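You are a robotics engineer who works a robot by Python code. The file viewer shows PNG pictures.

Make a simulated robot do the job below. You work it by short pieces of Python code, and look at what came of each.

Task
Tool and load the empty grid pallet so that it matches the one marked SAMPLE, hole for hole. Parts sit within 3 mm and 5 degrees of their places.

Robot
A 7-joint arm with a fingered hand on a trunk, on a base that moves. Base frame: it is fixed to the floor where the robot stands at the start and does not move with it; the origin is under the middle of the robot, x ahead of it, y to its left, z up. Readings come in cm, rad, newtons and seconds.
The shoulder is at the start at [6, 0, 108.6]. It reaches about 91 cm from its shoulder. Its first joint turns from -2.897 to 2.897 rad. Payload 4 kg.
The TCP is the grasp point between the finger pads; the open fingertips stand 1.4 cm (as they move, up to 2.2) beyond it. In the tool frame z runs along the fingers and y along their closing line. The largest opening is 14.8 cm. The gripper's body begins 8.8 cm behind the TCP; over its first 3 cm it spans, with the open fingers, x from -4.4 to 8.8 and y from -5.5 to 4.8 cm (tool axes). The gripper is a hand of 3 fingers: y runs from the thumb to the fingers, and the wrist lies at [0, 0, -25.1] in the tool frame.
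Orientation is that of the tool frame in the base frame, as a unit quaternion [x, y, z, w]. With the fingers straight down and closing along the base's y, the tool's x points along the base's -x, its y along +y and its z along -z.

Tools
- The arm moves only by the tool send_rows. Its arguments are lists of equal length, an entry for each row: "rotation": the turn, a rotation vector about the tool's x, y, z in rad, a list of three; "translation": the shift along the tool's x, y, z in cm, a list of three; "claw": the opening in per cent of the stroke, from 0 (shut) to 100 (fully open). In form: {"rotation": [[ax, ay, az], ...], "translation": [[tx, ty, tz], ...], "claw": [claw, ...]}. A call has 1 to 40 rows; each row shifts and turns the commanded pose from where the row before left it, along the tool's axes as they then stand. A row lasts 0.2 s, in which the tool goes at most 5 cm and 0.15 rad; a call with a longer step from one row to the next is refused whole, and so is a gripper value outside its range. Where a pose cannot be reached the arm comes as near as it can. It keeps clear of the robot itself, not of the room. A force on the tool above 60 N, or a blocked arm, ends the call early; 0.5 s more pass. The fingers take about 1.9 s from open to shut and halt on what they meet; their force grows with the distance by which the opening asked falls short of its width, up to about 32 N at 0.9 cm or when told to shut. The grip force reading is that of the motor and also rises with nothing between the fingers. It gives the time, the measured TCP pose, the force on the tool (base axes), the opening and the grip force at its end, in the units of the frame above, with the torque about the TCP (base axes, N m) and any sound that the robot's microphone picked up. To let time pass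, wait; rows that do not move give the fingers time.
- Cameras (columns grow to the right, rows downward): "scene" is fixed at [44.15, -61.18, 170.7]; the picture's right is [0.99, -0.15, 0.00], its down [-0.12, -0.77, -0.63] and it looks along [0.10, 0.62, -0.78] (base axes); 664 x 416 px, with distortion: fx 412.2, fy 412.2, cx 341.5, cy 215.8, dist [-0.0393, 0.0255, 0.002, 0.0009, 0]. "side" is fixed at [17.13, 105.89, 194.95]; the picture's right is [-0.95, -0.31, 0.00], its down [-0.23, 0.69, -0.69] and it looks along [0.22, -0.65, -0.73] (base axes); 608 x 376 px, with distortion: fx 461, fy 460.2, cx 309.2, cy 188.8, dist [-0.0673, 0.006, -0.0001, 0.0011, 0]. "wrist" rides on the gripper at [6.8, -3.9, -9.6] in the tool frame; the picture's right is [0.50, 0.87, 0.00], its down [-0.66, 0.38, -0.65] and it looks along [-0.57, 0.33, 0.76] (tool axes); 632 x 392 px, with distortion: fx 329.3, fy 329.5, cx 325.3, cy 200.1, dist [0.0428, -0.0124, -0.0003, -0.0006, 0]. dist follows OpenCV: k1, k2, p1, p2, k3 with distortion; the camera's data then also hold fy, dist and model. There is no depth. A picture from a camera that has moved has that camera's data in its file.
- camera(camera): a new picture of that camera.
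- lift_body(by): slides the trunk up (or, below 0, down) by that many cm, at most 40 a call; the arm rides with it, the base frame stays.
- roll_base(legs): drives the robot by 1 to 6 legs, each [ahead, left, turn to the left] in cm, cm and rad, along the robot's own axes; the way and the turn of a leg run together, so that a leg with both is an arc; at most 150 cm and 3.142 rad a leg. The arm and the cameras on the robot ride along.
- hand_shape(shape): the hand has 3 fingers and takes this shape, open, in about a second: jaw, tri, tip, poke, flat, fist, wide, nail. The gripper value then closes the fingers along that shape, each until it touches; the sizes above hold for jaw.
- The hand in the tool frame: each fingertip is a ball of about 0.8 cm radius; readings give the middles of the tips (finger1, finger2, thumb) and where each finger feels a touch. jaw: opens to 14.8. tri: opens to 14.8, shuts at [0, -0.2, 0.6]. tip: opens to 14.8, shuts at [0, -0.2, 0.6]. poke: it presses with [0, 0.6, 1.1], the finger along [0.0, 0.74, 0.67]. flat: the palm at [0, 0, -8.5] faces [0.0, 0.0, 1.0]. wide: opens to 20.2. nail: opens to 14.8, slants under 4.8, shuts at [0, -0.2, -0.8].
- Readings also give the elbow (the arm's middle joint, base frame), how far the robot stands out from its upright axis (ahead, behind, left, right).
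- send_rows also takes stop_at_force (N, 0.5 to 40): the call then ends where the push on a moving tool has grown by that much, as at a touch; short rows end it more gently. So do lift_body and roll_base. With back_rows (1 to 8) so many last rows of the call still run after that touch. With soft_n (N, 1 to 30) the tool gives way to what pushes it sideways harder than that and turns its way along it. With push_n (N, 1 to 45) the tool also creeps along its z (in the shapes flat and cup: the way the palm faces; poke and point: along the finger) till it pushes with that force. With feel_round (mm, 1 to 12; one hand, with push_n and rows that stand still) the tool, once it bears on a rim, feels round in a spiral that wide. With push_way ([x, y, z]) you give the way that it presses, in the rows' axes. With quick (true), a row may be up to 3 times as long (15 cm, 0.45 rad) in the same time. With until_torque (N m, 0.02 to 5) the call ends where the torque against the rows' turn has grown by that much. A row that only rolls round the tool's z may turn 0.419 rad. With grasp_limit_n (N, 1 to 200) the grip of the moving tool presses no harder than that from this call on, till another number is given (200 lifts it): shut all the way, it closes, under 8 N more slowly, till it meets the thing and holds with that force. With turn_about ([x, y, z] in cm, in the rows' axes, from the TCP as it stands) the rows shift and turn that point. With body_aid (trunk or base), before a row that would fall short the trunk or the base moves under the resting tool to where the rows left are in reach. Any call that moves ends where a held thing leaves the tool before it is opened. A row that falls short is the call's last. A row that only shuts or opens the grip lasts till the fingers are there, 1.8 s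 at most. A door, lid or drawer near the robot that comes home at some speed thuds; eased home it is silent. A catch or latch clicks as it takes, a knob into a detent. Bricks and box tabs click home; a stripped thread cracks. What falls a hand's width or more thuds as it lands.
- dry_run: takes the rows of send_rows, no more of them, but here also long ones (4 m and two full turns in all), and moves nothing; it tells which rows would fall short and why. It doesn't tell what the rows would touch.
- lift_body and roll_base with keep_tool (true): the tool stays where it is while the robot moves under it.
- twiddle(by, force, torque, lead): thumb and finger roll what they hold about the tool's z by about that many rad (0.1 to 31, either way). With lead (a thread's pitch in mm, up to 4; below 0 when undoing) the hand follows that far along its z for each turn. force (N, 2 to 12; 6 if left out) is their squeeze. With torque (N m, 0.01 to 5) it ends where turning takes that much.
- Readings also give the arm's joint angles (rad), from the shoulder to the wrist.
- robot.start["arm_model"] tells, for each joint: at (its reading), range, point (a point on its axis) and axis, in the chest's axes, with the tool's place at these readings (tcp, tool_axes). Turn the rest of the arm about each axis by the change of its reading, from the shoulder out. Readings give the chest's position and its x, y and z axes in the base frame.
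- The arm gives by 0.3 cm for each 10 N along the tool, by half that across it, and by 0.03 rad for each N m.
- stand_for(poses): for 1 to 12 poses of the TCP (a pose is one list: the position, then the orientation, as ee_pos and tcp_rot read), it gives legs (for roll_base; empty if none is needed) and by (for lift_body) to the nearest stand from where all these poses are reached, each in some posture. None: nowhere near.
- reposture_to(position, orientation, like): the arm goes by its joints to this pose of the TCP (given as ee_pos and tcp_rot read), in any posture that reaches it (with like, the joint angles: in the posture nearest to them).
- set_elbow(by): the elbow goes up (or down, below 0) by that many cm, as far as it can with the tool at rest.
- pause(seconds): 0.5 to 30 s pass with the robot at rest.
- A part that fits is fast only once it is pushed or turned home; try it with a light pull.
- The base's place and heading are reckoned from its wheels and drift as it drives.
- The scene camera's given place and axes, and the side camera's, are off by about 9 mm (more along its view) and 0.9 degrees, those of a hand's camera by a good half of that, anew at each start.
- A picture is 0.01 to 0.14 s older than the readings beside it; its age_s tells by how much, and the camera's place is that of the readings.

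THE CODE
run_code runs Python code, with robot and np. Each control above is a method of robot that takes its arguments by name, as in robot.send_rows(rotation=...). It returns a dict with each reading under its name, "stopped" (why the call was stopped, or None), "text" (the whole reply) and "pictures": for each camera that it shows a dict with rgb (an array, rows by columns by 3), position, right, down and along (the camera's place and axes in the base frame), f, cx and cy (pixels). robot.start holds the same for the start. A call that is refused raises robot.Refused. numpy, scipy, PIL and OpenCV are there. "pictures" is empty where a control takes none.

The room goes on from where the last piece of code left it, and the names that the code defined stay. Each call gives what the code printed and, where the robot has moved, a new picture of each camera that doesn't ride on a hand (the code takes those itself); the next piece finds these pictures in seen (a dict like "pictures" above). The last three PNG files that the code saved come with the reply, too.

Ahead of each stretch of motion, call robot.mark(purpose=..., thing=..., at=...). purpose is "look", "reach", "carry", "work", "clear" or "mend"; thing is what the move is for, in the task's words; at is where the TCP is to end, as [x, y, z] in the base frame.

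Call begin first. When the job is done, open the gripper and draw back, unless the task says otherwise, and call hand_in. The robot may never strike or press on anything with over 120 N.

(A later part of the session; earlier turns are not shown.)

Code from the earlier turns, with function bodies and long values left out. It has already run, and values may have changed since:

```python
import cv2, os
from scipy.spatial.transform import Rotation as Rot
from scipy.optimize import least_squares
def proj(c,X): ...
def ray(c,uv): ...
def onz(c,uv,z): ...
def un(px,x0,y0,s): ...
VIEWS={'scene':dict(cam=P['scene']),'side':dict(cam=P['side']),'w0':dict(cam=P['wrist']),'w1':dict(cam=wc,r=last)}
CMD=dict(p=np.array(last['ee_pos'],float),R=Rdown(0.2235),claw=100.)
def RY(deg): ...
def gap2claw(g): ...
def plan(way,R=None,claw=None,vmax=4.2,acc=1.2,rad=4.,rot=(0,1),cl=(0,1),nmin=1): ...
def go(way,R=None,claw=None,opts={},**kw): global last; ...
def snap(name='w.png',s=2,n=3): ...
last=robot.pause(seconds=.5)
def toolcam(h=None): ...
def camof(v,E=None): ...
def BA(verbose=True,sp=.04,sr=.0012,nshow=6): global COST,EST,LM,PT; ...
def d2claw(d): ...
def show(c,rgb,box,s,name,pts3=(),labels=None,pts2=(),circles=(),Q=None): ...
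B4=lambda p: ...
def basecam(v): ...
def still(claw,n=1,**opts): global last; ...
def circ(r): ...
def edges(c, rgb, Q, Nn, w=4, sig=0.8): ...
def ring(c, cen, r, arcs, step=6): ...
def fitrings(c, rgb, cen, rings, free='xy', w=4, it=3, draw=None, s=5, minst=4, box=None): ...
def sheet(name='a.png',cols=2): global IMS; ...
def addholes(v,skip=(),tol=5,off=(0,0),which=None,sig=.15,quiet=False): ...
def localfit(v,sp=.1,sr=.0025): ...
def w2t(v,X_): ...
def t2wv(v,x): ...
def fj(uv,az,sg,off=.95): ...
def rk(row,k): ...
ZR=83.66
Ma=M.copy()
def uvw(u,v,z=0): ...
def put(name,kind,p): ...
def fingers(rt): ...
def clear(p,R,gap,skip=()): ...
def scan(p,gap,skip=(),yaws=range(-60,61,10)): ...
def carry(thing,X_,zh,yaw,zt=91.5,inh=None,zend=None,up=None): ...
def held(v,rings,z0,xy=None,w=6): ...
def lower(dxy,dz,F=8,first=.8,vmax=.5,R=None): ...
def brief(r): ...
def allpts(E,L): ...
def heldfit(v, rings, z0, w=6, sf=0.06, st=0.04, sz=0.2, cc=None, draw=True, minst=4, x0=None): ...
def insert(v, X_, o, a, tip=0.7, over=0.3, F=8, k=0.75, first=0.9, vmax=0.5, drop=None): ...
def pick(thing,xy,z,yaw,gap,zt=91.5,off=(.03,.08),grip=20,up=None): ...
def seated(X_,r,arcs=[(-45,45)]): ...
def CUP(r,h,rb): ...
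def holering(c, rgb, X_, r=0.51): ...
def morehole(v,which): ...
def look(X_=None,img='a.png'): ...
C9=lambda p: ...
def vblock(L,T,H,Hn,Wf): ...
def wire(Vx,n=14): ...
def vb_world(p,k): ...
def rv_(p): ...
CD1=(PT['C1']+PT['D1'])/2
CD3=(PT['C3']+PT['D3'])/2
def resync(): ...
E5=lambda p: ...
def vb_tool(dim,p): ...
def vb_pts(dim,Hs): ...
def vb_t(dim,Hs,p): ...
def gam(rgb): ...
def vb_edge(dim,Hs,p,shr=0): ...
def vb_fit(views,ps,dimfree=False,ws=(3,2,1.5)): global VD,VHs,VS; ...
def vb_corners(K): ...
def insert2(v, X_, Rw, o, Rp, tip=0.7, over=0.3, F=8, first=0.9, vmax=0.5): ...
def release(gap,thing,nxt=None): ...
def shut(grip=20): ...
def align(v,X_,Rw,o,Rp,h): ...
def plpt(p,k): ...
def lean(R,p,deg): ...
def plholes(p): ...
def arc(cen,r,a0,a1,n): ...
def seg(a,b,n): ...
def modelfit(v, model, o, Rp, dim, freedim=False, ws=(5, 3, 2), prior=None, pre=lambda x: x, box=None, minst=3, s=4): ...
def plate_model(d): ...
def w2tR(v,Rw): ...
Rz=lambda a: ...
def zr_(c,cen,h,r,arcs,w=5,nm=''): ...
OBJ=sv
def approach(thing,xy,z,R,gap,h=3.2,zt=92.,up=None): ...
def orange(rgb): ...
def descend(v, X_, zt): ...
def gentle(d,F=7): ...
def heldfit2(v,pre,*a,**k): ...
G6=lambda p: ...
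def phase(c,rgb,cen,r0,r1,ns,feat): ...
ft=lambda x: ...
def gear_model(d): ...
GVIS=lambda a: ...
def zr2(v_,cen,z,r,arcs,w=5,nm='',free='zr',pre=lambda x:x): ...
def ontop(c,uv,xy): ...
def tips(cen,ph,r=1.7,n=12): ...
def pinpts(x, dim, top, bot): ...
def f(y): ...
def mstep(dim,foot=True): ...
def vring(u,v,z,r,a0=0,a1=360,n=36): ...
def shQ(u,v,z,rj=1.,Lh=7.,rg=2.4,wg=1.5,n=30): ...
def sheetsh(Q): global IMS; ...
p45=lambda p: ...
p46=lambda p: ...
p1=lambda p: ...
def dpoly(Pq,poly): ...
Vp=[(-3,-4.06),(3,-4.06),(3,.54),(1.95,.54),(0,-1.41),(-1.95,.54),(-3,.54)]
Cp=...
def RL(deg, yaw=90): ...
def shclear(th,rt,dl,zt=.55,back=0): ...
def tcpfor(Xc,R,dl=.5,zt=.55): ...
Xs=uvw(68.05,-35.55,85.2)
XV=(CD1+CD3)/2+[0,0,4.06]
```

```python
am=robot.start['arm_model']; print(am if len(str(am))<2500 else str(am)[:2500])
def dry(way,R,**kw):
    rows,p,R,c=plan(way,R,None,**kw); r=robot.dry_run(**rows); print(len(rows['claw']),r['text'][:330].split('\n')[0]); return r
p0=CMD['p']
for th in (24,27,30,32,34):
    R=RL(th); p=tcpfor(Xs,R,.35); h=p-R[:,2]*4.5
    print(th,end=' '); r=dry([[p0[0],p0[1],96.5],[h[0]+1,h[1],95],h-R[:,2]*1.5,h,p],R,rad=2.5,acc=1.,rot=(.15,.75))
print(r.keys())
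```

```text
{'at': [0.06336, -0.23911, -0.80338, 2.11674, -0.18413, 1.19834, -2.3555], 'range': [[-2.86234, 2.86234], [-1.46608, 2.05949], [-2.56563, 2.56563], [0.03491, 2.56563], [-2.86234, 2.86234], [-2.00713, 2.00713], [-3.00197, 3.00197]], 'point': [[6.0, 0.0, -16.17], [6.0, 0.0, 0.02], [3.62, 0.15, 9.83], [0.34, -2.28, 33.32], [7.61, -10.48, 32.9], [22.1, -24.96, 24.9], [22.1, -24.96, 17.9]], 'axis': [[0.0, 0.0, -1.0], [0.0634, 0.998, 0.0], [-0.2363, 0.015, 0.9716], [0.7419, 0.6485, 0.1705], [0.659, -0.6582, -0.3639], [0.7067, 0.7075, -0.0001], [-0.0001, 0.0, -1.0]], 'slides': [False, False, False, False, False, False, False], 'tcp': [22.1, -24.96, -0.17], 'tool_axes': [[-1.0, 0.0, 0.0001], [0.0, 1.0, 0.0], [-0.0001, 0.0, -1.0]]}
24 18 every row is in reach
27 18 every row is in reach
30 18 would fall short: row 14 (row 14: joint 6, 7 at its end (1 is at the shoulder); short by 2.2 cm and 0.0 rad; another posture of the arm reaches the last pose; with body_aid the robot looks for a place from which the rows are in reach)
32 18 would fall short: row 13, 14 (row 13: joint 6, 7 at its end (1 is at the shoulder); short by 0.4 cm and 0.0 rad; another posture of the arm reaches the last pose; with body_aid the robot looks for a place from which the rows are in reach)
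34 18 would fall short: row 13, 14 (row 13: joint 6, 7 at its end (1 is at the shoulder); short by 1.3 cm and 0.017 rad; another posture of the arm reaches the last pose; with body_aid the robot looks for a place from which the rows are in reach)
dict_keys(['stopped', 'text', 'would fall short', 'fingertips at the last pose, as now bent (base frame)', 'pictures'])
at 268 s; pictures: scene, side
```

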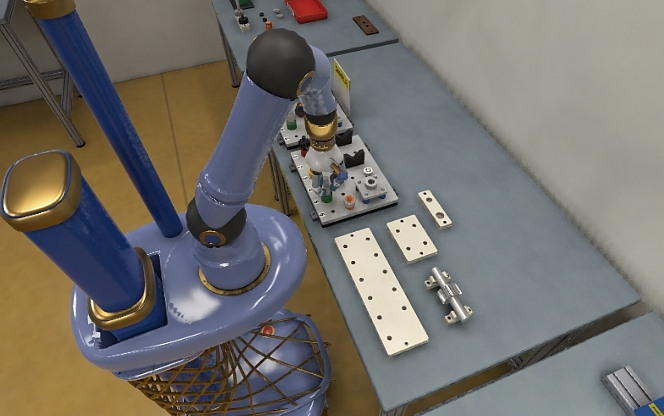

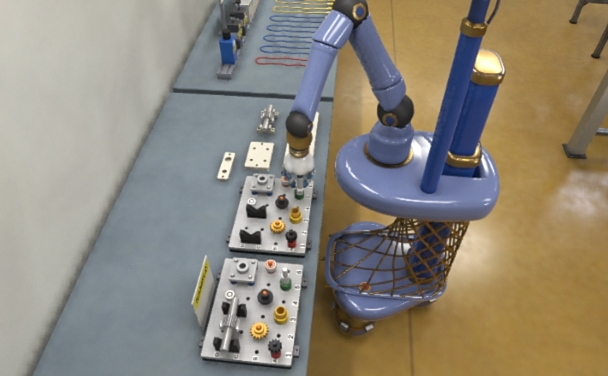

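```python
def fk(q):
    T=np.eye(4)
    for i in range(7):
        Rj=Rot.from_rotvec(np.array(am['axis'][i])*(q[i]-am['at'][i])).as_matrix(); pt=np.array(am['point'][i]); M=np.eye(4); M[:3,:3]=Rj; M[:3,3]=pt-Rj@pt; T=T@M
    Cx=np.array(last['chest axes']).T; cp=np.array(last['chest position'])
    return Cx@(T[:3,:3]@am['tcp']+T[:3,3])+cp, Cx@T[:3,:3]@np.array(am['tool_axes']).T
q0=np.array(last['joint angles']); print(fk(q0)[0],last['ee_pos'])
def ik(p,R,q,q3=None):
    def f(x):
        a,b=fk(x); return np.r_[a-p,Rot.from_matrix(b@R.T).as_rotvec()*30,(x[2]-(q3 or q[2]))*3]
    so=least_squares(f,q); return so.x.round(2),round(np.abs(so.fun[:6]).max(),2)
for nm,X_ in (('cradle',Xs),('V',XV)):
    for th in (22,26,30,36,42):
        R=RL(th); p=tcpfor(X_,R,.35)
        print(nm,th,[ik(x,R,np.array([.5,.9,.8,1.4,-.8,1.5,-2.3]))  for x in (p,p-R[:,2]*5)])
```

```text
[49.984 13.725 89.799] [49.97, 13.81, 89.69]
cradle 22 [(array([ 0.81,  1.1 ,  0.8 ,  1.28, -0.78,  1.47, -3.08]), np.float64(0.0)), (array([ 0.77,  1.06,  0.8 ,  1.16, -0.73,  1.58, -3.13]), np.float64(0.0))]
cradle 26 [(array([ 0.77,  1.15,  0.8 ,  1.19, -0.79,  1.57, -3.09]), np.float64(0.0)), (array([ 0.71,  1.13,  0.8 ,  1.03, -0.76,  1.69, -3.15]), np.float64(0.0))]
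cradle 30 [(array([ 0.73,  1.21,  0.8 ,  1.08, -0.81,  1.67, -3.11]), np.float64(0.0)), (array([ 0.65,  1.21,  0.8 ,  0.89, -0.79,  1.81, -3.18]), np.float64(0.0))]
cradle 36 [(array([ 0.66,  1.3 ,  0.8 ,  0.91, -0.84,  1.83, -3.15]), np.float64(0.0)), (array([ 0.54,  1.34,  0.8 ,  0.6 , -0.87,  2.  , -3.27]), np.float64(0.0))]
cradle 42 [(array([ 0.58,  1.4 ,  0.8 ,  0.69, -0.89,  1.99, -3.22]), np.float64(0.0)), (array([ 0.4 ,  1.5 ,  0.8 ,  0.22, -1.  ,  2.18, -3.44]), np.float64(0.83))]
V 22 [(array([-0.14,  1.05,  0.8 ,  1.24, -0.43,  1.38, -2.26]), np.float64(0.0)), (array([-0.16,  1.02,  0.8 ,  1.1 , -0.4 ,  1.52, -2.3 ]), np.float64(0.0))]
V 26 [(array([-0.15,  1.1 ,  0.8 ,  1.15, -0.4 ,  1.47, -2.29]), np.float64(0.0)), (array([-0.19,  1.09,  0.8 ,  0.98, -0.38,  1.62, -2.33]), np.float64(0.0))]
V 30 [(array([-0.17,  1.15,  0.8 ,  1.06, -0.37,  1.55, -2.32]), np.float64(0.0)), (array([-0.22,  1.16,  0.8 ,  0.85, -0.37,  1.72, -2.35]), np.float64(0.0))]
V 36 [(array([-0.2 ,  1.24,  0.8 ,  0.9 , -0.34,  1.69, -2.35]), np.float64(0.0)), (array([-0.29,  1.29,  0.8 ,  0.57, -0.36,  1.92, -2.4 ]), np.float64(0.0))]
V 42 [(array([-0.25,  1.34,  0.8 ,  0.71, -0.31,  1.85, -2.38]), np.float64(0.0)), (array([-0.4 ,  1.45,  0.8 ,  0.22, -0.36,  2.13, -2.47]), np.float64(0.57))]
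at 268 s; pictures: none, as the robot has not moved
```

```python
for th in (24,28):
    R=RL(th); p=tcpfor(Xs,R,.35)
    for q3 in (.8,.6,.4,.2,.001): print(th,q3,[ik(x,R,np.array([.5,.9,q3,1.4,-.8,1.5,-2.3]),q3)[0]  for x in (p,p-R[:,2]*5)])
for th in (26,28):
  for dy in (0,4):
    R=RL(th,90+dy); p=tcpfor(Xs,R,.35); h=p-R[:,2]*4.5
    print(th,dy,end=' '); r=dry([[p0[0],p0[1],96.5],[h[0],h[1],94],h,p,p+[0,0,8]],R,rad=2.5,acc=1.,rot=(.15,.7))
```

```text
24 0.8 [array([ 0.79,  1.13,  0.8 ,  1.23, -0.79,  1.52, -3.08]), array([ 0.74,  1.1 ,  0.8 ,  1.1 , -0.75,  1.64, -3.14])]
24 0.6 [array([ 0.7 ,  1.06,  0.6 ,  1.23, -0.62,  1.45, -3.17]), array([ 0.66,  1.04,  0.6 ,  1.1 , -0.59,  1.58, -3.21])]
24 0.4 [array([ 0.6 ,  1.01,  0.4 ,  1.23, -0.47,  1.39, -3.26]), array([ 0.56,  0.99,  0.4 ,  1.1 , -0.44,  1.53, -3.29])]
24 0.2 [array([ 0.49,  0.98,  0.2 ,  1.23, -0.31,  1.36, -3.35]), array([ 0.46,  0.97,  0.2 ,  1.1 , -0.29,  1.5 , -3.38])]
24 0.001 [array([ 0.38,  0.97,  0.  ,  1.23, -0.16,  1.33, -3.45]), array([ 0.36,  0.96,  0.  ,  1.1 , -0.15,  1.48, -3.46])]
28 0.8 [array([ 0.75,  1.18,  0.8 ,  1.14, -0.8 ,  1.62, -3.1 ]), array([ 0.68,  1.17,  0.8 ,  0.96, -0.77,  1.75, -3.16])]
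28 0.6 [array([ 0.67,  1.11,  0.6 ,  1.14, -0.64,  1.55, -3.18]), array([ 0.61,  1.11,  0.6 ,  0.96, -0.62,  1.69, -3.23])]
28 0.4 [array([ 0.57,  1.07,  0.4 ,  1.14, -0.48,  1.5 , -3.27]), array([ 0.53,  1.07,  0.4 ,  0.96, -0.46,  1.65, -3.3 ])]
28 0.2 [array([ 0.47,  1.04,  0.2 ,  1.14, -0.33,  1.46, -3.35]), array([ 0.44,  1.05,  0.2 ,  0.96, -0.31,  1.62, -3.38])]
28 0.001 [array([ 0.37,  1.03,  0.  ,  1.14, -0.17,  1.44, -3.45]), array([ 0.35,  1.04,  0.  ,  0.96, -0.16,  1.6 , -3.46])]
26 0 19 every row is in reach
26 4 19 every row is in reach
28 0 19 every row is in reach
28 4 19 every row is in reach
at 268 s; pictures: scene, side
```

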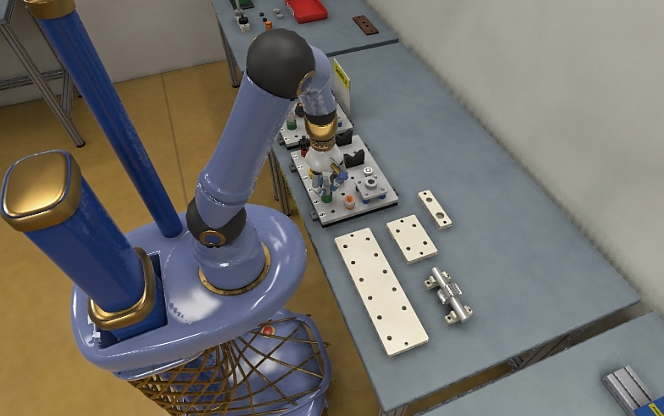

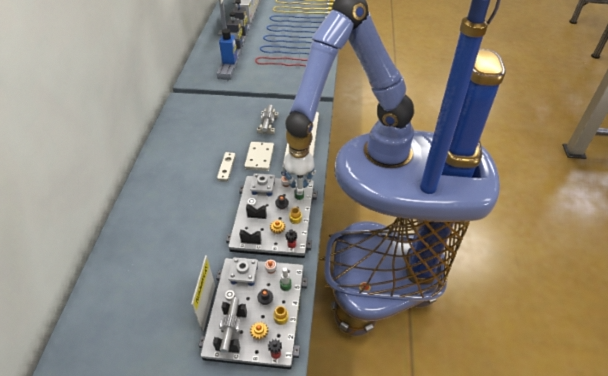

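```python
release(3.8,'stepped shaft at A5')
put('green','stepin',PT['A5']); OBJ['green'][-1]=('c',PT['A5'][0],PT['A5'][1],.75,93.4); OBJ.pop('step')
R=RL(26); p=tcpfor(Xs,R,.35); h=p-R[:,2]*4.; p0=CMD['p']
robot.mark(purpose='reach',thing='long gear shaft',at=p.tolist())
go([[p0[0],p0[1],97.],[h[0],h[1],94.5],h],R,gap2claw(6.1),rad=2.5,acc=1.,rot=(.17,.75),cl=(.2,.6))
v=snap('c.png'); c=camof(v); print(v,last['text'])
su=Xs@Ma; show(c,c['rgb'],(0,0,632,392),2,'c.png',Q=shQ(*su,rg=2.35,wg=1.4,n=50))
```

```text
t 270.0  ee [49.97 13.8  89.72] err [-0.21  0.13  0.08] [5. 2. 0.] F [0.1, 0.2, 0.7] gap 3.73 grip 0.1
t 273.8  ee [ 75.77 -18.95  89.36] err [-0.13  0.16 -0.08] [-2.  4. -0.] F [-0.6, 0.0, -0.4] gap 6.16 grip 0.1
w69 time: 273.8
ee_pos: [75.77, -18.95, 89.36]
tcp_rot: [0.762, -0.607, -0.141, 0.178]
ft_force: [-0.6, 0.0, -0.4]
torque: [-0.07, 0.01, -0.03]
finger_gap: 6.16
finger_force: 0.1
shape: jaw
fingertips: [[3.28, 1.85, 0.59], [-3.31, 1.91, 0.53], [-0.01, -3.79, 0.61]]
joint angles: [0.841, 1.292, 1.18, 1.077, -1.073, 1.831, -3.005]
elbow: [55.38, -24.85, 116.76]
joints allow a turn about the tool's z of: [6.283, 0.0]
trunk travel left (down, up): [-52.3, 6.7]
robot x, y, heading: [20.89, -9.83, 0.223]
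stands out: [68.0, 31.7, 32.8, 32.3]
chest position: [20.87, -9.82, 108.8]
chest axes: [[0.9751, 0.2217, -0.0002], [-0.2217, 0.9751, 0.0], [0.0001, 0.0, 1.0]]
at 274 s; pictures: scene, side, c.png
```

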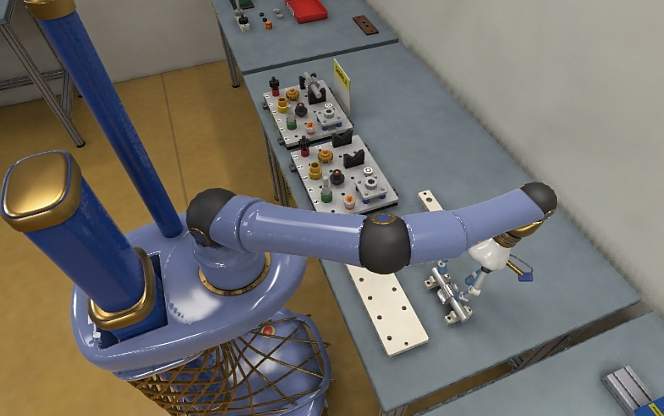

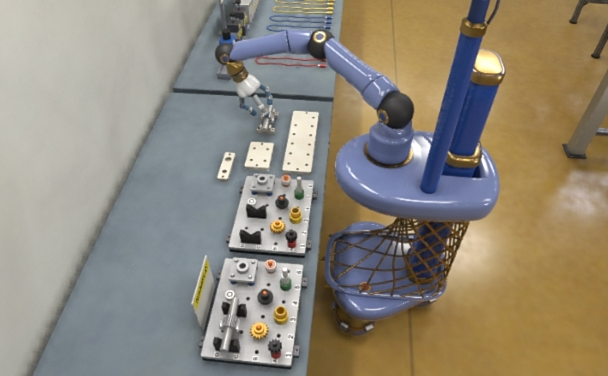

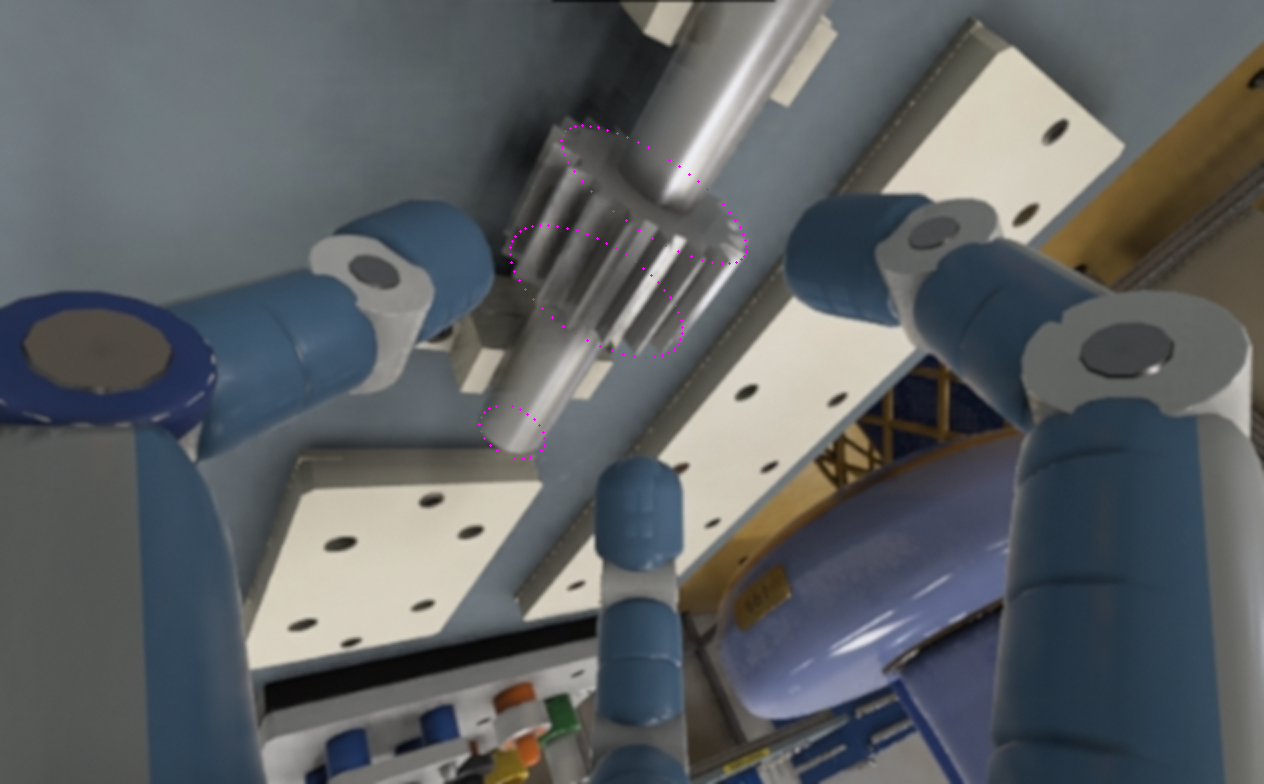

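```python
c=camof('w69'); show(c,c['rgb'],(225,0,425,240),4,'a.png')
show(c,c['rgb'],(245,50,385,190),7,'b.png')
print(w2t('w69',Xs))
```

```text
[ 0.111 -0.336  4.463]
at 274 s; pictures: a.png, b.png
```

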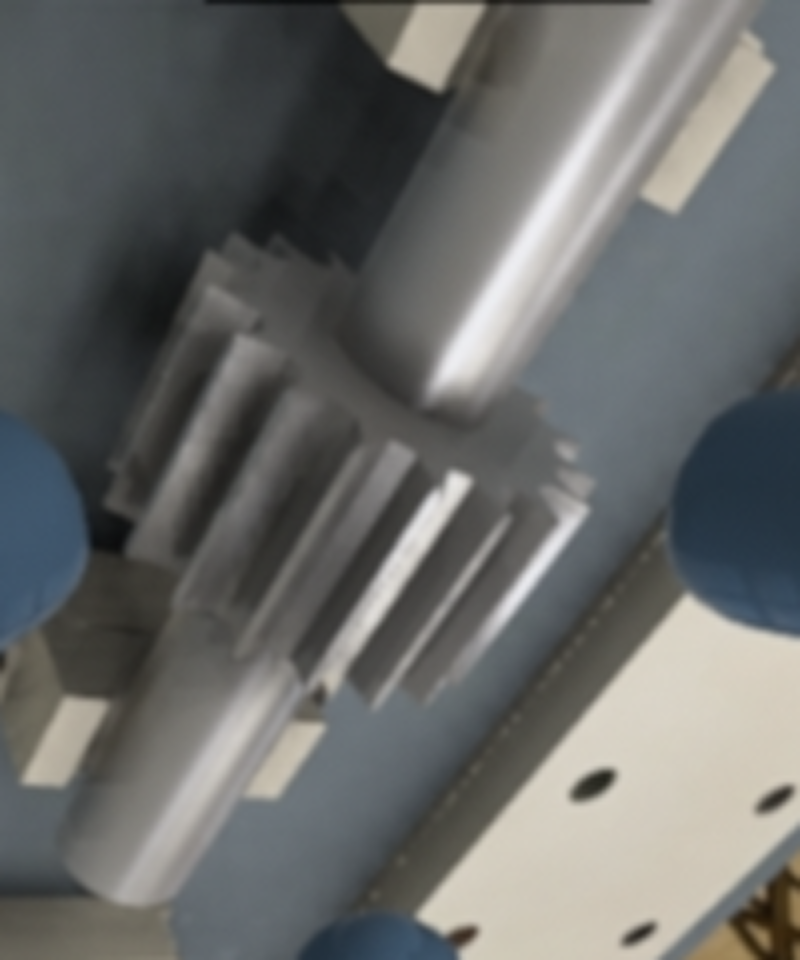

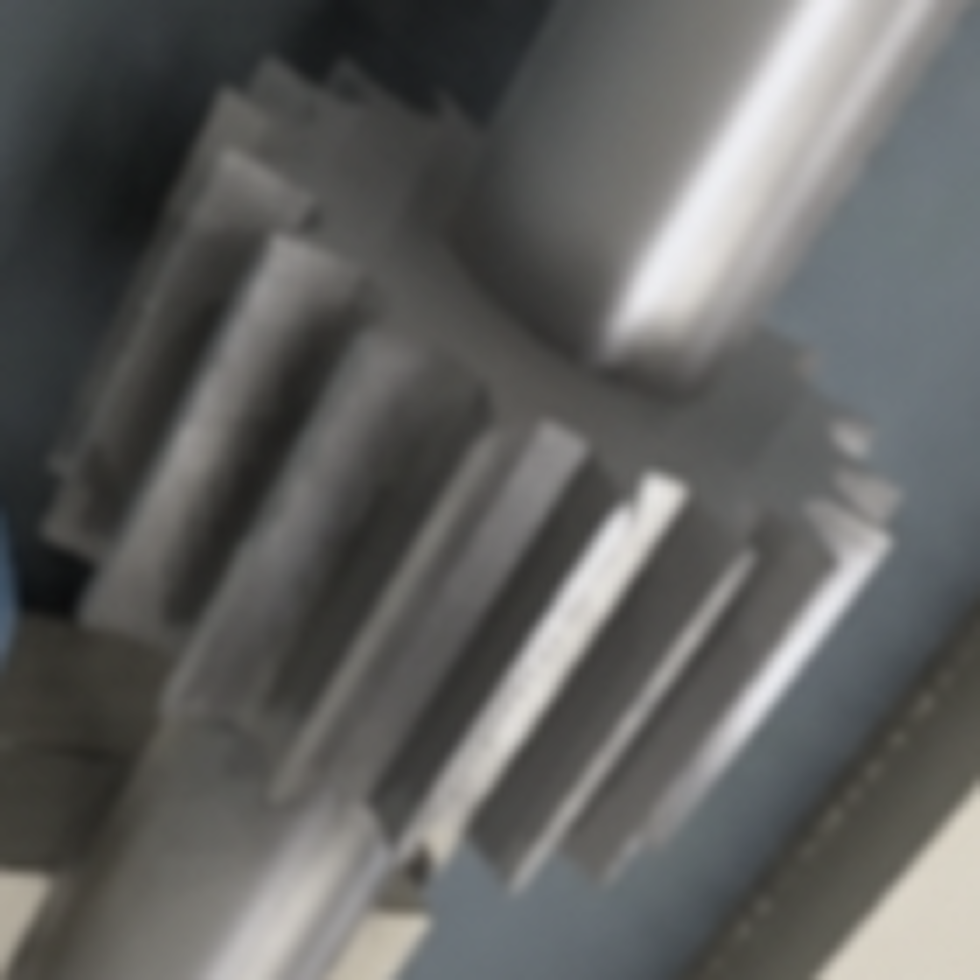

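```python
near=un([(442,92),(342,60),(272,58),(227,88),(224,150),(273,235),(365,332),(490,432),(635,512),(755,552),(845,570),(893,541),(902,493),(870,425),(812,352)],245,50,7)
far=un([(48,463),(41,530),(78,615),(160,705),(272,800),(400,860),(515,892),(603,884),(650,845)],245,50,7); kf=np.arange(3,12)
sil=un([(450,100),(385,220),(730,55),(640,195),(545,345),(150,640),(85,780),(270,745),(200,850)],225,0,4)
def gearpts(y):
    u,v_,z,yw,tl,rg,wg,ph,pt=y[:9]; Rm=Ma@Rot.from_euler('zx',[yw,tl]).as_matrix(); X0=uvw(u,v_,z)
    f=lambda k,w: X0+np.c_[rg*np.cos(ph+k*pt),w+0*k,rg*np.sin(ph+k*pt)]@Rm.T
    return f(np.arange(15),-wg),f(kf,wg),X0,Rm[:,1]
def f(y):
    A,B,X0,ax=gearpts(y); d=ray(c,sil); n=np.cross(d,ax); n/=np.linalg.norm(n,axis=1)[:,None]
    return np.r_[(proj(c,A)-near).ravel(),(proj(c,B)-far).ravel(),(np.abs(n@(X0-c['position']))-y[9])*20,(y[2]-85.2)/.1*.5,y[3]/.01*.5,y[4]/.01*.5]
so=least_squares(f,[*su,0,0,2.35,1.4,np.radians(-70),np.radians(20),1.],loss='soft_l1',f_scale=.6); y=so.x
print(y[:3],np.degrees(y[3:5]),y[5:7],np.degrees(y[7:9]),y[9],so.fun.round(1))
A,B,X0,ax=gearpts(y); show(c,c['rgb'],(225,0,425,240),4,'a.png',pts3=np.vstack([A,B]),Q=np.vstack([vring(y[0],y[1]+7,y[2],1.),vring(y[0],y[1]-y[6],y[2],1.)]))
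print(w2t('w69',X0),w2t('w69',X0+ax)-w2t('w69',X0))
```

```text
[ 68.242 -35.685  85.212] [-0.347 -0.05 ] [2.446 1.372] [-90.867  20.177] 1.001293246123272 [-0.1 -0.1  0.4  0.2 -0.5  0.  -0.4 -0.3  0.  -0.5  0.1 -0.2  0.6  0.4  0.8  0.2 -0.6 -0.2 -0.4  0.6 -0.5 -0.7 -0.4  0.  -0.5 -0.2  0.1  0.   0.
 -0.3  0.  -0.7 -0.1 -0.4  0.1  0.2  0.   1.   0.2 -0.2 -0.3  0.2 -0.2 -0.2  0.   0.2  1.1  0.7  0.4  0.3 -0.3  0.1  0.9  1.  -2.  -0.8 -0.8  0.1
 -0.3 -0. ]
[ 0.246 -0.504  4.368] [-1.    -0.007 -0.005]
at 274 s; pictures: a.png
```

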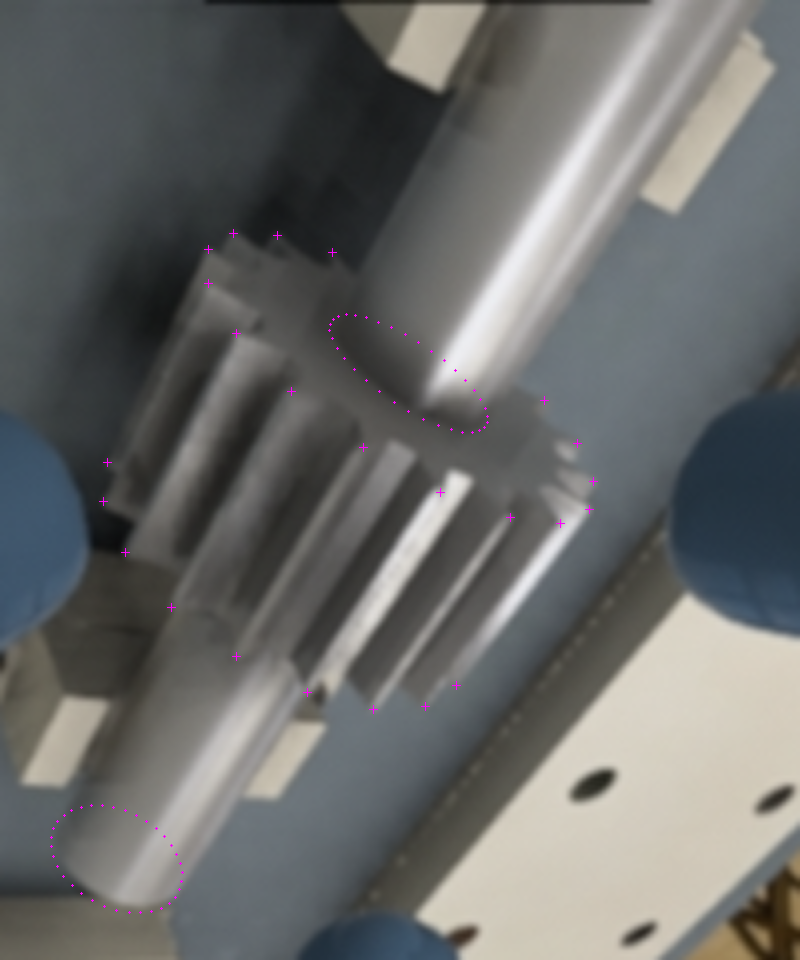

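```python
pp_=un([(388,68),(440,93),(640,197),(677,213),(775,68),(22,783),(68,786),(112,700),(65,695),(243,797),(275,799),(325,725)],225,0,4)
for z in (85.0,85.15,85.3): print(z,(onz(c,pp_,z)@Ma)[:,:2].round(2).tolist())
print((onz(c,un([(592,784),(775,798),(459,937),(638,934)],225,0,4),ZR)@Ma).round(2))
print({k:(np.array(PT[k])@Ma).round(2).tolist() for k in PT if k[0] not in 'ABCDs' or len(k)>3})
```

```text
85.0 [[70.06, -39.59], [69.45, -39.6], [66.62, -39.6], [66.03, -39.62], [66.03, -41.22], [70.08, -29.92], [69.43, -29.91], [69.47, -31.56], [70.11, -31.57], [66.64, -29.89], [66.07, -29.89], [66.08, -31.51]]
85.15 [[70.16, -39.62], [69.56, -39.64], [66.76, -39.63], [66.18, -39.66], [66.18, -41.23], [70.17, -30.08], [69.53, -30.07], [69.57, -31.7], [70.2, -31.7], [66.78, -30.05], [66.21, -30.05], [66.22, -31.65]]
85.3 [[70.25, -39.65], [69.66, -39.67], [66.9, -39.66], [66.32, -39.69], [66.33, -41.24], [70.27, -30.24], [69.64, -30.23], [69.68, -31.84], [70.3, -31.84], [66.92, -30.21], [66.36, -30.21], [66.37, -31.79]]
[[ 57.67 -29.41  83.66]
 [ 51.54 -29.43  83.66]
 [ 57.61 -24.31  83.66]
 [ 51.53 -24.25  83.66]]
{'plate_top': [80.93, 4.22, 84.5], 'flange_top': [87.19, -11.49, 85.12], 'step_top': [78.63, -13.66, 90.32], 'pinion_top': [78.62, -7.72, 88.78], 'gear_top': [77.48, -46.12, 84.03], 'bearing_top': [63.57, -48.55, 83.5], 'bush_top': [49.47, -46.36, 85.63], 'yellow': [51.03, -39.66, 85.77], 'red': [51.1, -34.43, 85.78], 'white': [57.39, -34.47, 84.88], 'green': [57.31, -29.26, 85.84], 'or1': [57.32, -13.68, 87.8], 'or2': [57.31, -18.91, 87.76], 'or3': [57.26, -24.11, 87.8], 'bl1': [51.08, -13.74, 87.26], 'bl2': [51.11, -18.89, 87.29], 'bl3': [51.22, -23.98, 86.81], 'bl4': [51.21, -29.17, 86.85], 'rackhole1': [53.92, -11.21, 83.66], 'rackhole2': [54.0, -42.15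, 83.66], 'b1t': [51.1, -13.72, 85.59], 'r00': [51.13, -13.67, 83.66], 'r01': [51.14, -18.87, 83.66], 'r02': [51.14, -24.07, 83.66], 'r03': [51.14, -29.27, 83.66], 'r04': [51.14, -34.47, 83.66], 'r05': [51.14, -39.67, 83.66], 'r10': [57.35, -13.67, 83.66], 'r11': [57.35, -18.87, 83.66], 'r12': [57.35, -24.07, 83.66], 'r13': [57.35, -29.27, 83.66], 'r14': [57.35, -34.47, 83.66], 'r15': [57.35, -39.67, 83.66], 'v1a': [65.7, -20.17, 83.66], 'v1b': [70.5, -20.17, 83.66], 'ph1': [78.6, -16.17, 83.66], 'ph2': [78.56, -5.21, 83.66], 'vh': [68.1, -22.68, 83.66]}
at 274 s; pictures: none, as the robot has not moved
```

```python
Xc=uvw(68.17,-35.65,85.13); d=w2t('w69',Xc)-[0,-.3,.5]; print(d); R=CMD['R']; p0=CMD['p'].copy()
go([p0+R@[d[0],d[1],d[2]*.3],p0+R@d],acc=.4,vmax=.5,rad=.8,opts=dict(stop_at_force=5))
v=snap('c.png'); print(v,last['text'])
```

```text
[ 0.211 -0.175  3.973]
t 276.2  ee [ 74.19 -19.5   85.81] err [-0.21  0.17  0.01] [-3.  5.  2.] F [0.0, -0.7, -0.6] gap 6.16 grip 0.1
w70 time: 276.2
ee_pos: [74.19, -19.5, 85.81]
tcp_rot: [0.762, -0.606, -0.141, 0.179]
ft_force: [0.0, -0.7, -0.6]
torque: [0.0, 0.01, 0.02]
finger_gap: 6.16
finger_force: 0.1
shape: jaw
fingertips: [[3.28, 1.85, 0.59], [-3.31, 1.91, 0.53], [-0.01, -3.79, 0.61]]
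joint angles: [0.894, 1.318, 1.15, 1.185, -1.086, 1.745, -2.971]
elbow: [54.74, -26.15, 115.84]
joints allow a turn about the tool's z of: [6.283, 0.0]
trunk travel left (down, up): [-52.3, 6.7]
robot x, y, heading: [20.89, -9.83, 0.223]
stands out: [66.4, 31.7, 32.8, 32.3]
chest position: [20.86, -9.83, 108.8]
chest axes: [[0.9751, 0.2218, -0.0001], [-0.2218, 0.9751, 0.0001], [0.0001, 0.0, 1.0]]
at 276 s; pictures: scene, side, c.png
```

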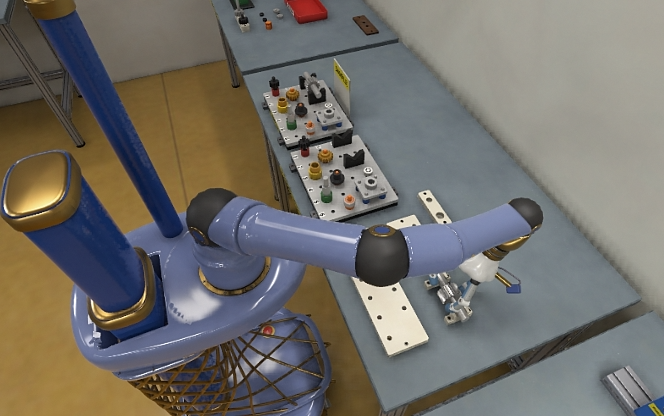

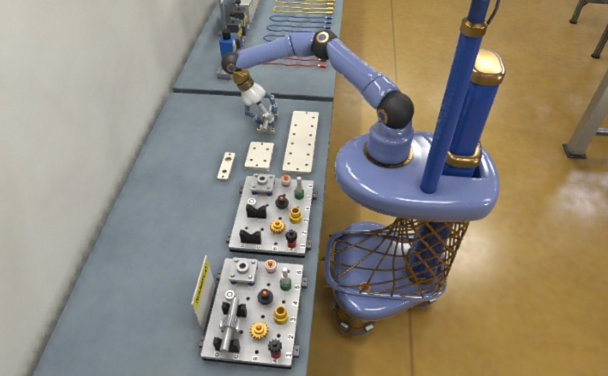

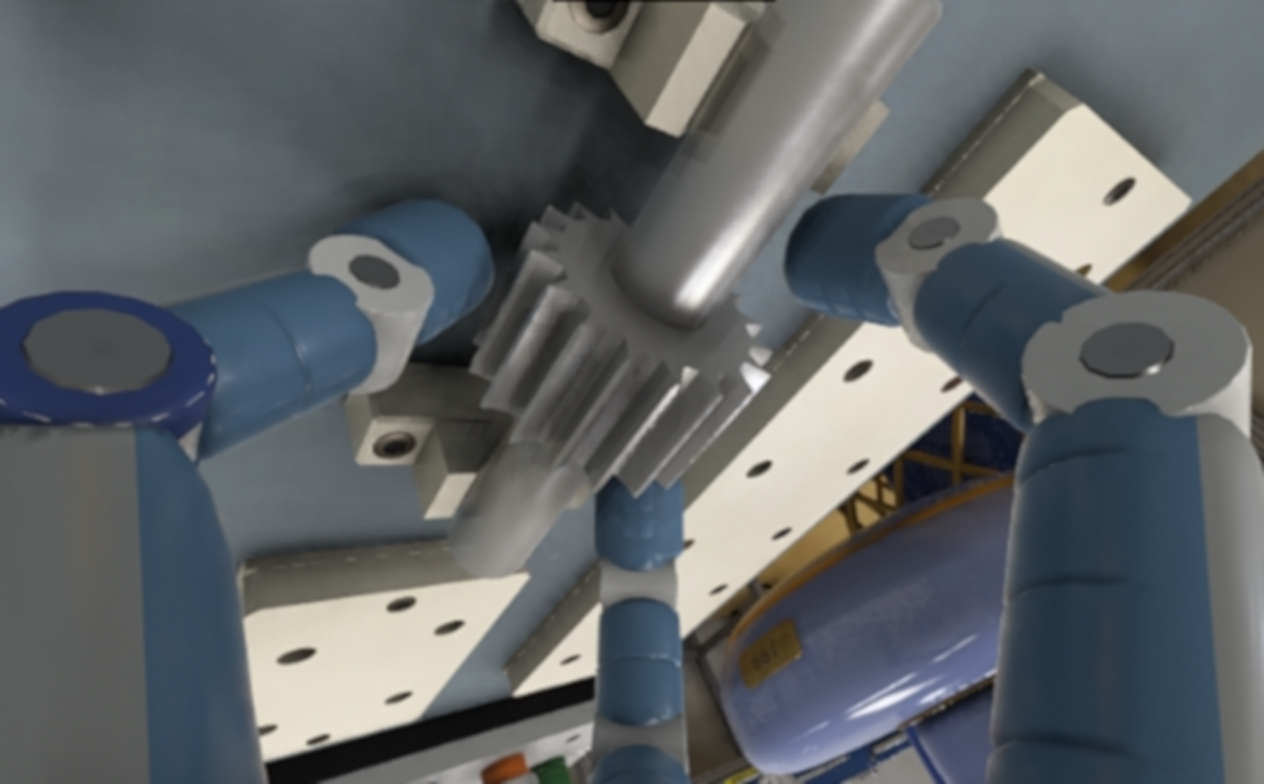

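```python
print('before',w2t('w70',Xc))
cl_=gap2claw(2.6)
last=robot.send_rows(rotation=[[0,0,0]]*4,translation=[[0,.05,0],[0,.12,0],[0,0,0],[0,0,0]],claw=[gap2claw(4.8),cl_,cl_,cl_],grasp_limit_n=16)
CMD['p']=CMD['p']+CMD['R']@[0,.17,0]; CMD['claw']=cl_; brief(last)
v=snap('c.png'); print(v,last['text'])
```

```text
before [ 0.057 -0.36   0.611]
t 278.0  ee [ 74.2  -19.5   85.91] err [-0.05  0.21  0.04] [-1.  1.  6.] F [5.2, 0.3, 0.3] gap 4.44 grip 16.4
w71 time: 278.0
ee_pos: [74.2, -19.5, 85.91]
tcp_rot: [0.764, -0.605, -0.14, 0.177]
ft_force: [5.2, 0.3, 0.3]
mean force: [5.42, 0.33, 0.07]
torque: [0.03, -0.08, -0.02]
finger_gap: 4.44
finger_force: 16.4
shape: jaw
fingertips: [[1.92, 1.14, 0.37], [-1.93, 1.19, 0.29], [-0.04, -3.03, 0.65]]
touch: [[1.56, 1.01, 0.38], [-1.6, 0.85, 0.29], [-0.02, -2.81, 0.47]]
joint angles: [0.895, 1.314, 1.152, 1.187, -1.086, 1.744, -2.971]
elbow: [54.84, -26.51, 116.04]
joints allow a turn about the tool's z of: [6.283, 0.0]
trunk travel left (down, up): [-52.3, 6.7]
robot x, y, heading: [20.9, -9.83, 0.223]
stands out: [66.4, 31.7, 32.8, 32.3]
chest position: [20.97, -9.77, 108.7]
chest axes: [[0.9751, 0.2218, -0.0006], [-0.2218, 0.9751, 0.0001], [0.0006, 0.0, 1.0]]
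at 278 s; pictures: scene, side, c.png
```

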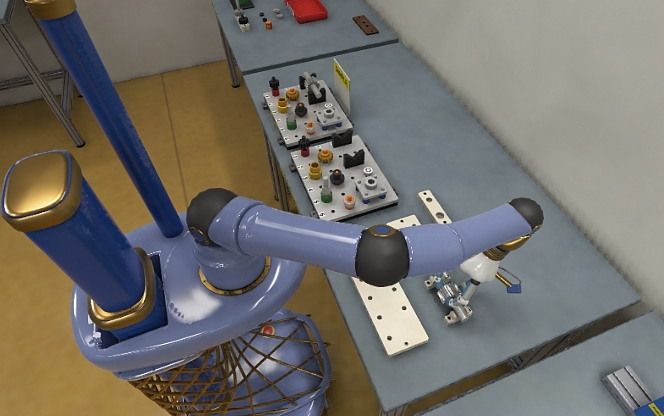

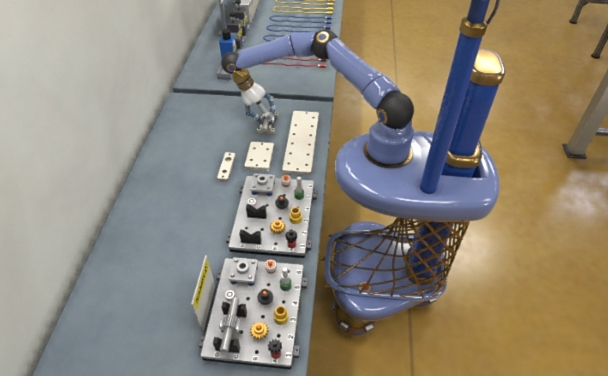

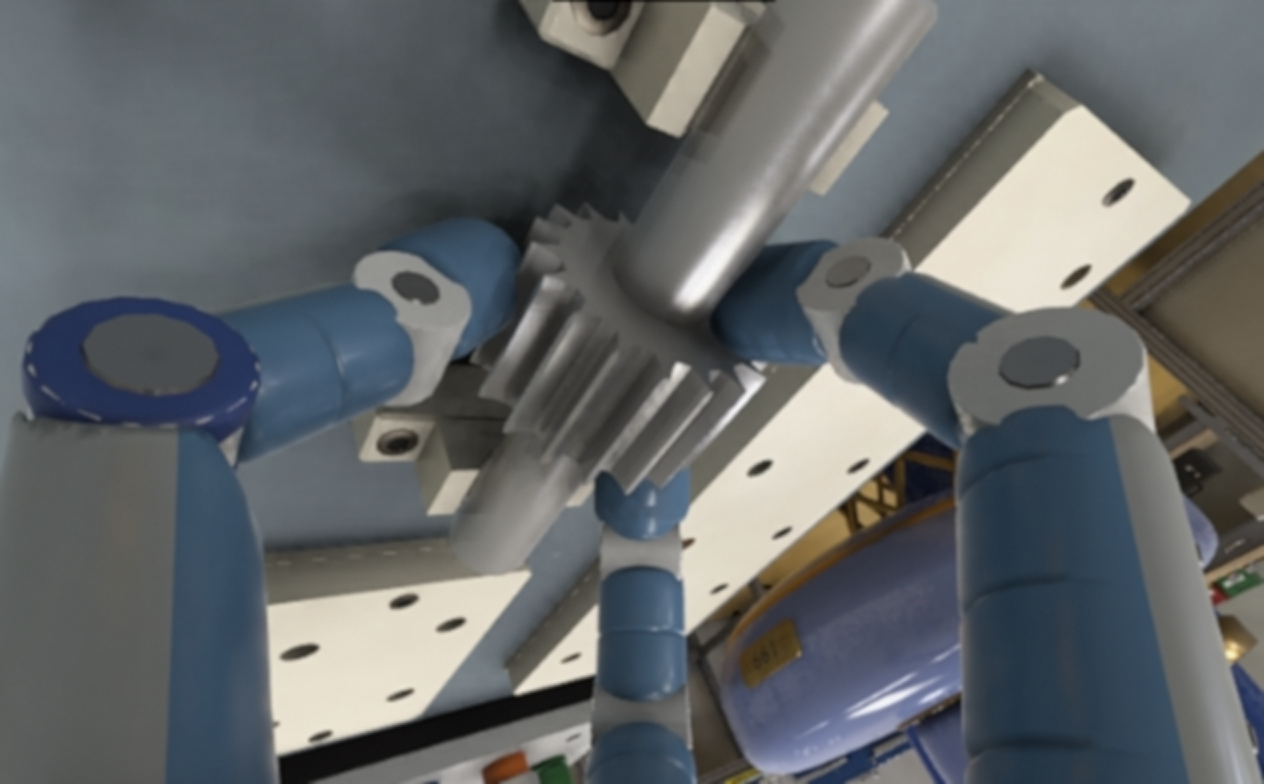

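```python
RV=RL(32); pV=tcpfor(XV,RV,.3,.6)
robot.mark(purpose='carry',thing='long gear shaft to the V blocks',at=pV.tolist())
go([CMD['p']+uvw(.08,0,1.5)],acc=.4,vmax=.7)
v=snap('c.png'); print(v,last['text'])
```

```text
t 279.3  ee [ 74.16 -19.57  87.41] err [-0.17  0.12  0.04] [-1.  3. -0.] F [-0.9, -0.7, -6.5] gap 4.31 grip 15.9
w72 time: 279.3
ee_pos: [74.16, -19.57, 87.41]
tcp_rot: [0.762, -0.607, -0.141, 0.177]
ft_force: [-0.9, -0.7, -6.5]
torque: [0.0, -0.04, -0.02]
finger_gap: 4.31
finger_force: 15.9
shape: jaw
fingertips: [[1.9, 1.36, 0.4], [-1.95, 1.2, 0.32], [-0.04, -3.03, 0.65]]
touch: [[1.62, 1.01, 0.42], [-1.51, 1.02, 0.44], [0.0, -2.65, 0.42]]
joint angles: [0.895, 1.29, 1.157, 1.182, -1.068, 1.766, -2.976]
elbow: [54.44, -26.13, 116.68]
joints allow a turn about the tool's z of: [6.283, 0.0]
trunk travel left (down, up): [-52.3, 6.7]
robot x, y, heading: [20.89, -9.83, 0.223]
stands out: [66.5, 31.7, 32.8, 32.3]
chest position: [20.95, -9.79, 108.7]
chest axes: [[0.9751, 0.2218, -0.0005], [-0.2218, 0.9751, 0.0002], [0.0005, -0.0001, 1.0]]
at 279 s; pictures: scene, side, c.png
```

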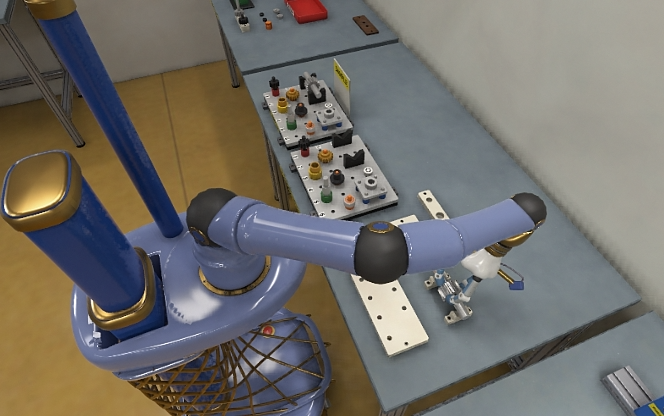

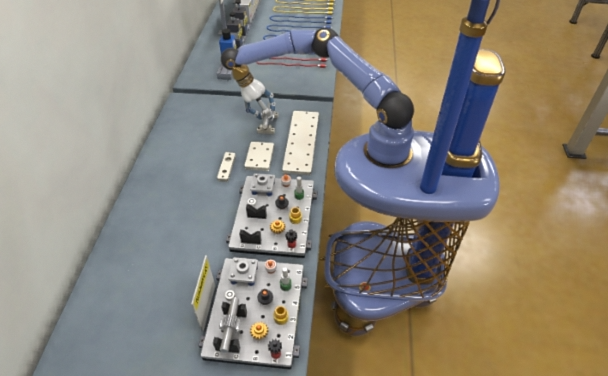

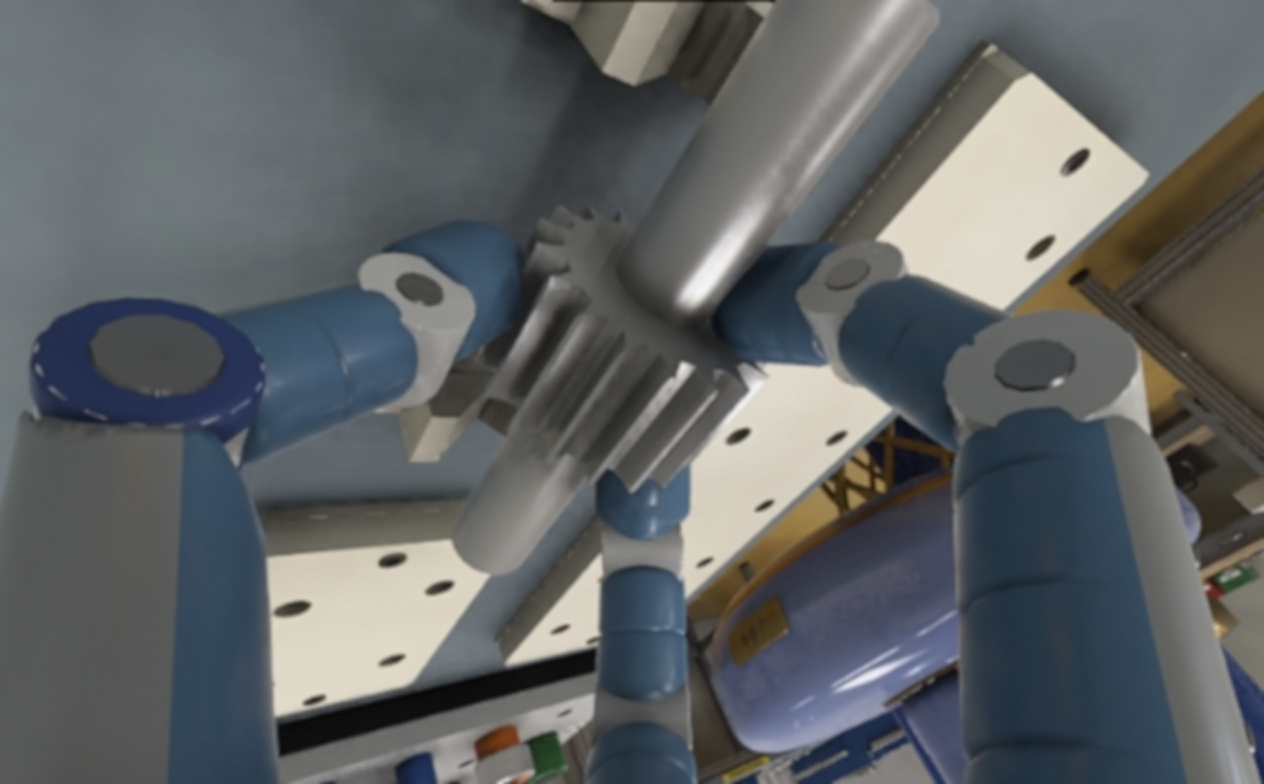

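```python
p0=CMD['p']
for th in (36,39):
    RV=RL(th); pV=tcpfor(XV,RV,.3,.6); hV=pV+[0,0,2.2]
    print(th,pV,end=' '); r=dry([[p0[0],p0[1],94.3],[hV[0],hV[1],94.3],hV,pV,pV-RV[:,2]*3],RV,rad=[3,2,.5,.5],acc=.8,vmax=3.4,rot=(.3,.85))
```

```text
36 [58.712 30.369 89.522] 24 every row is in reach
39 [58.745 30.376 89.516] 24 every row is in reach
at 279 s; pictures: scene, side
```

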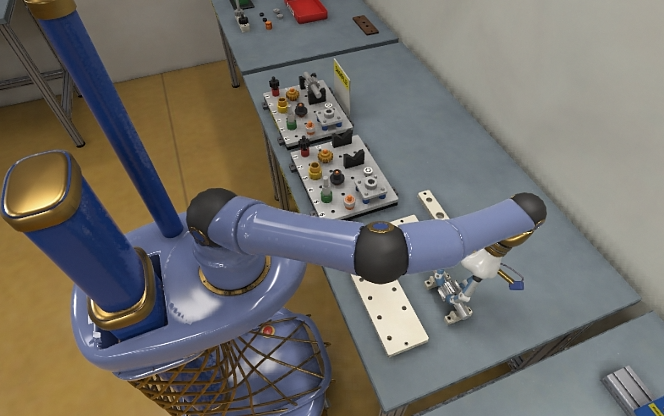

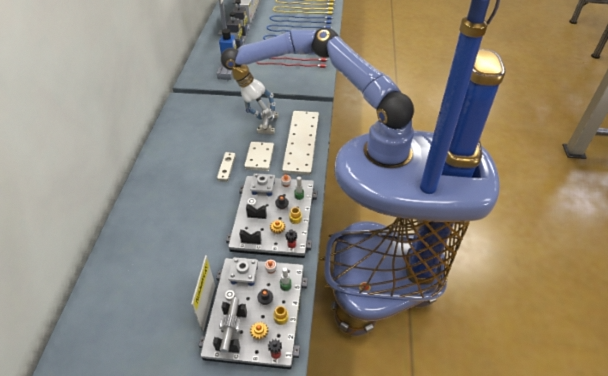

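```python
ct=toolcam(); show(ct,gam(VIEWS['w72']['cam']['rgb']),(240,95,395,255),6,'a.png')
show(ct,VIEWS['w72']['cam']['rgb'],(200,0,490,300),3,'b.png')
```

```text
at 279 s; pictures: a.png, b.png
```

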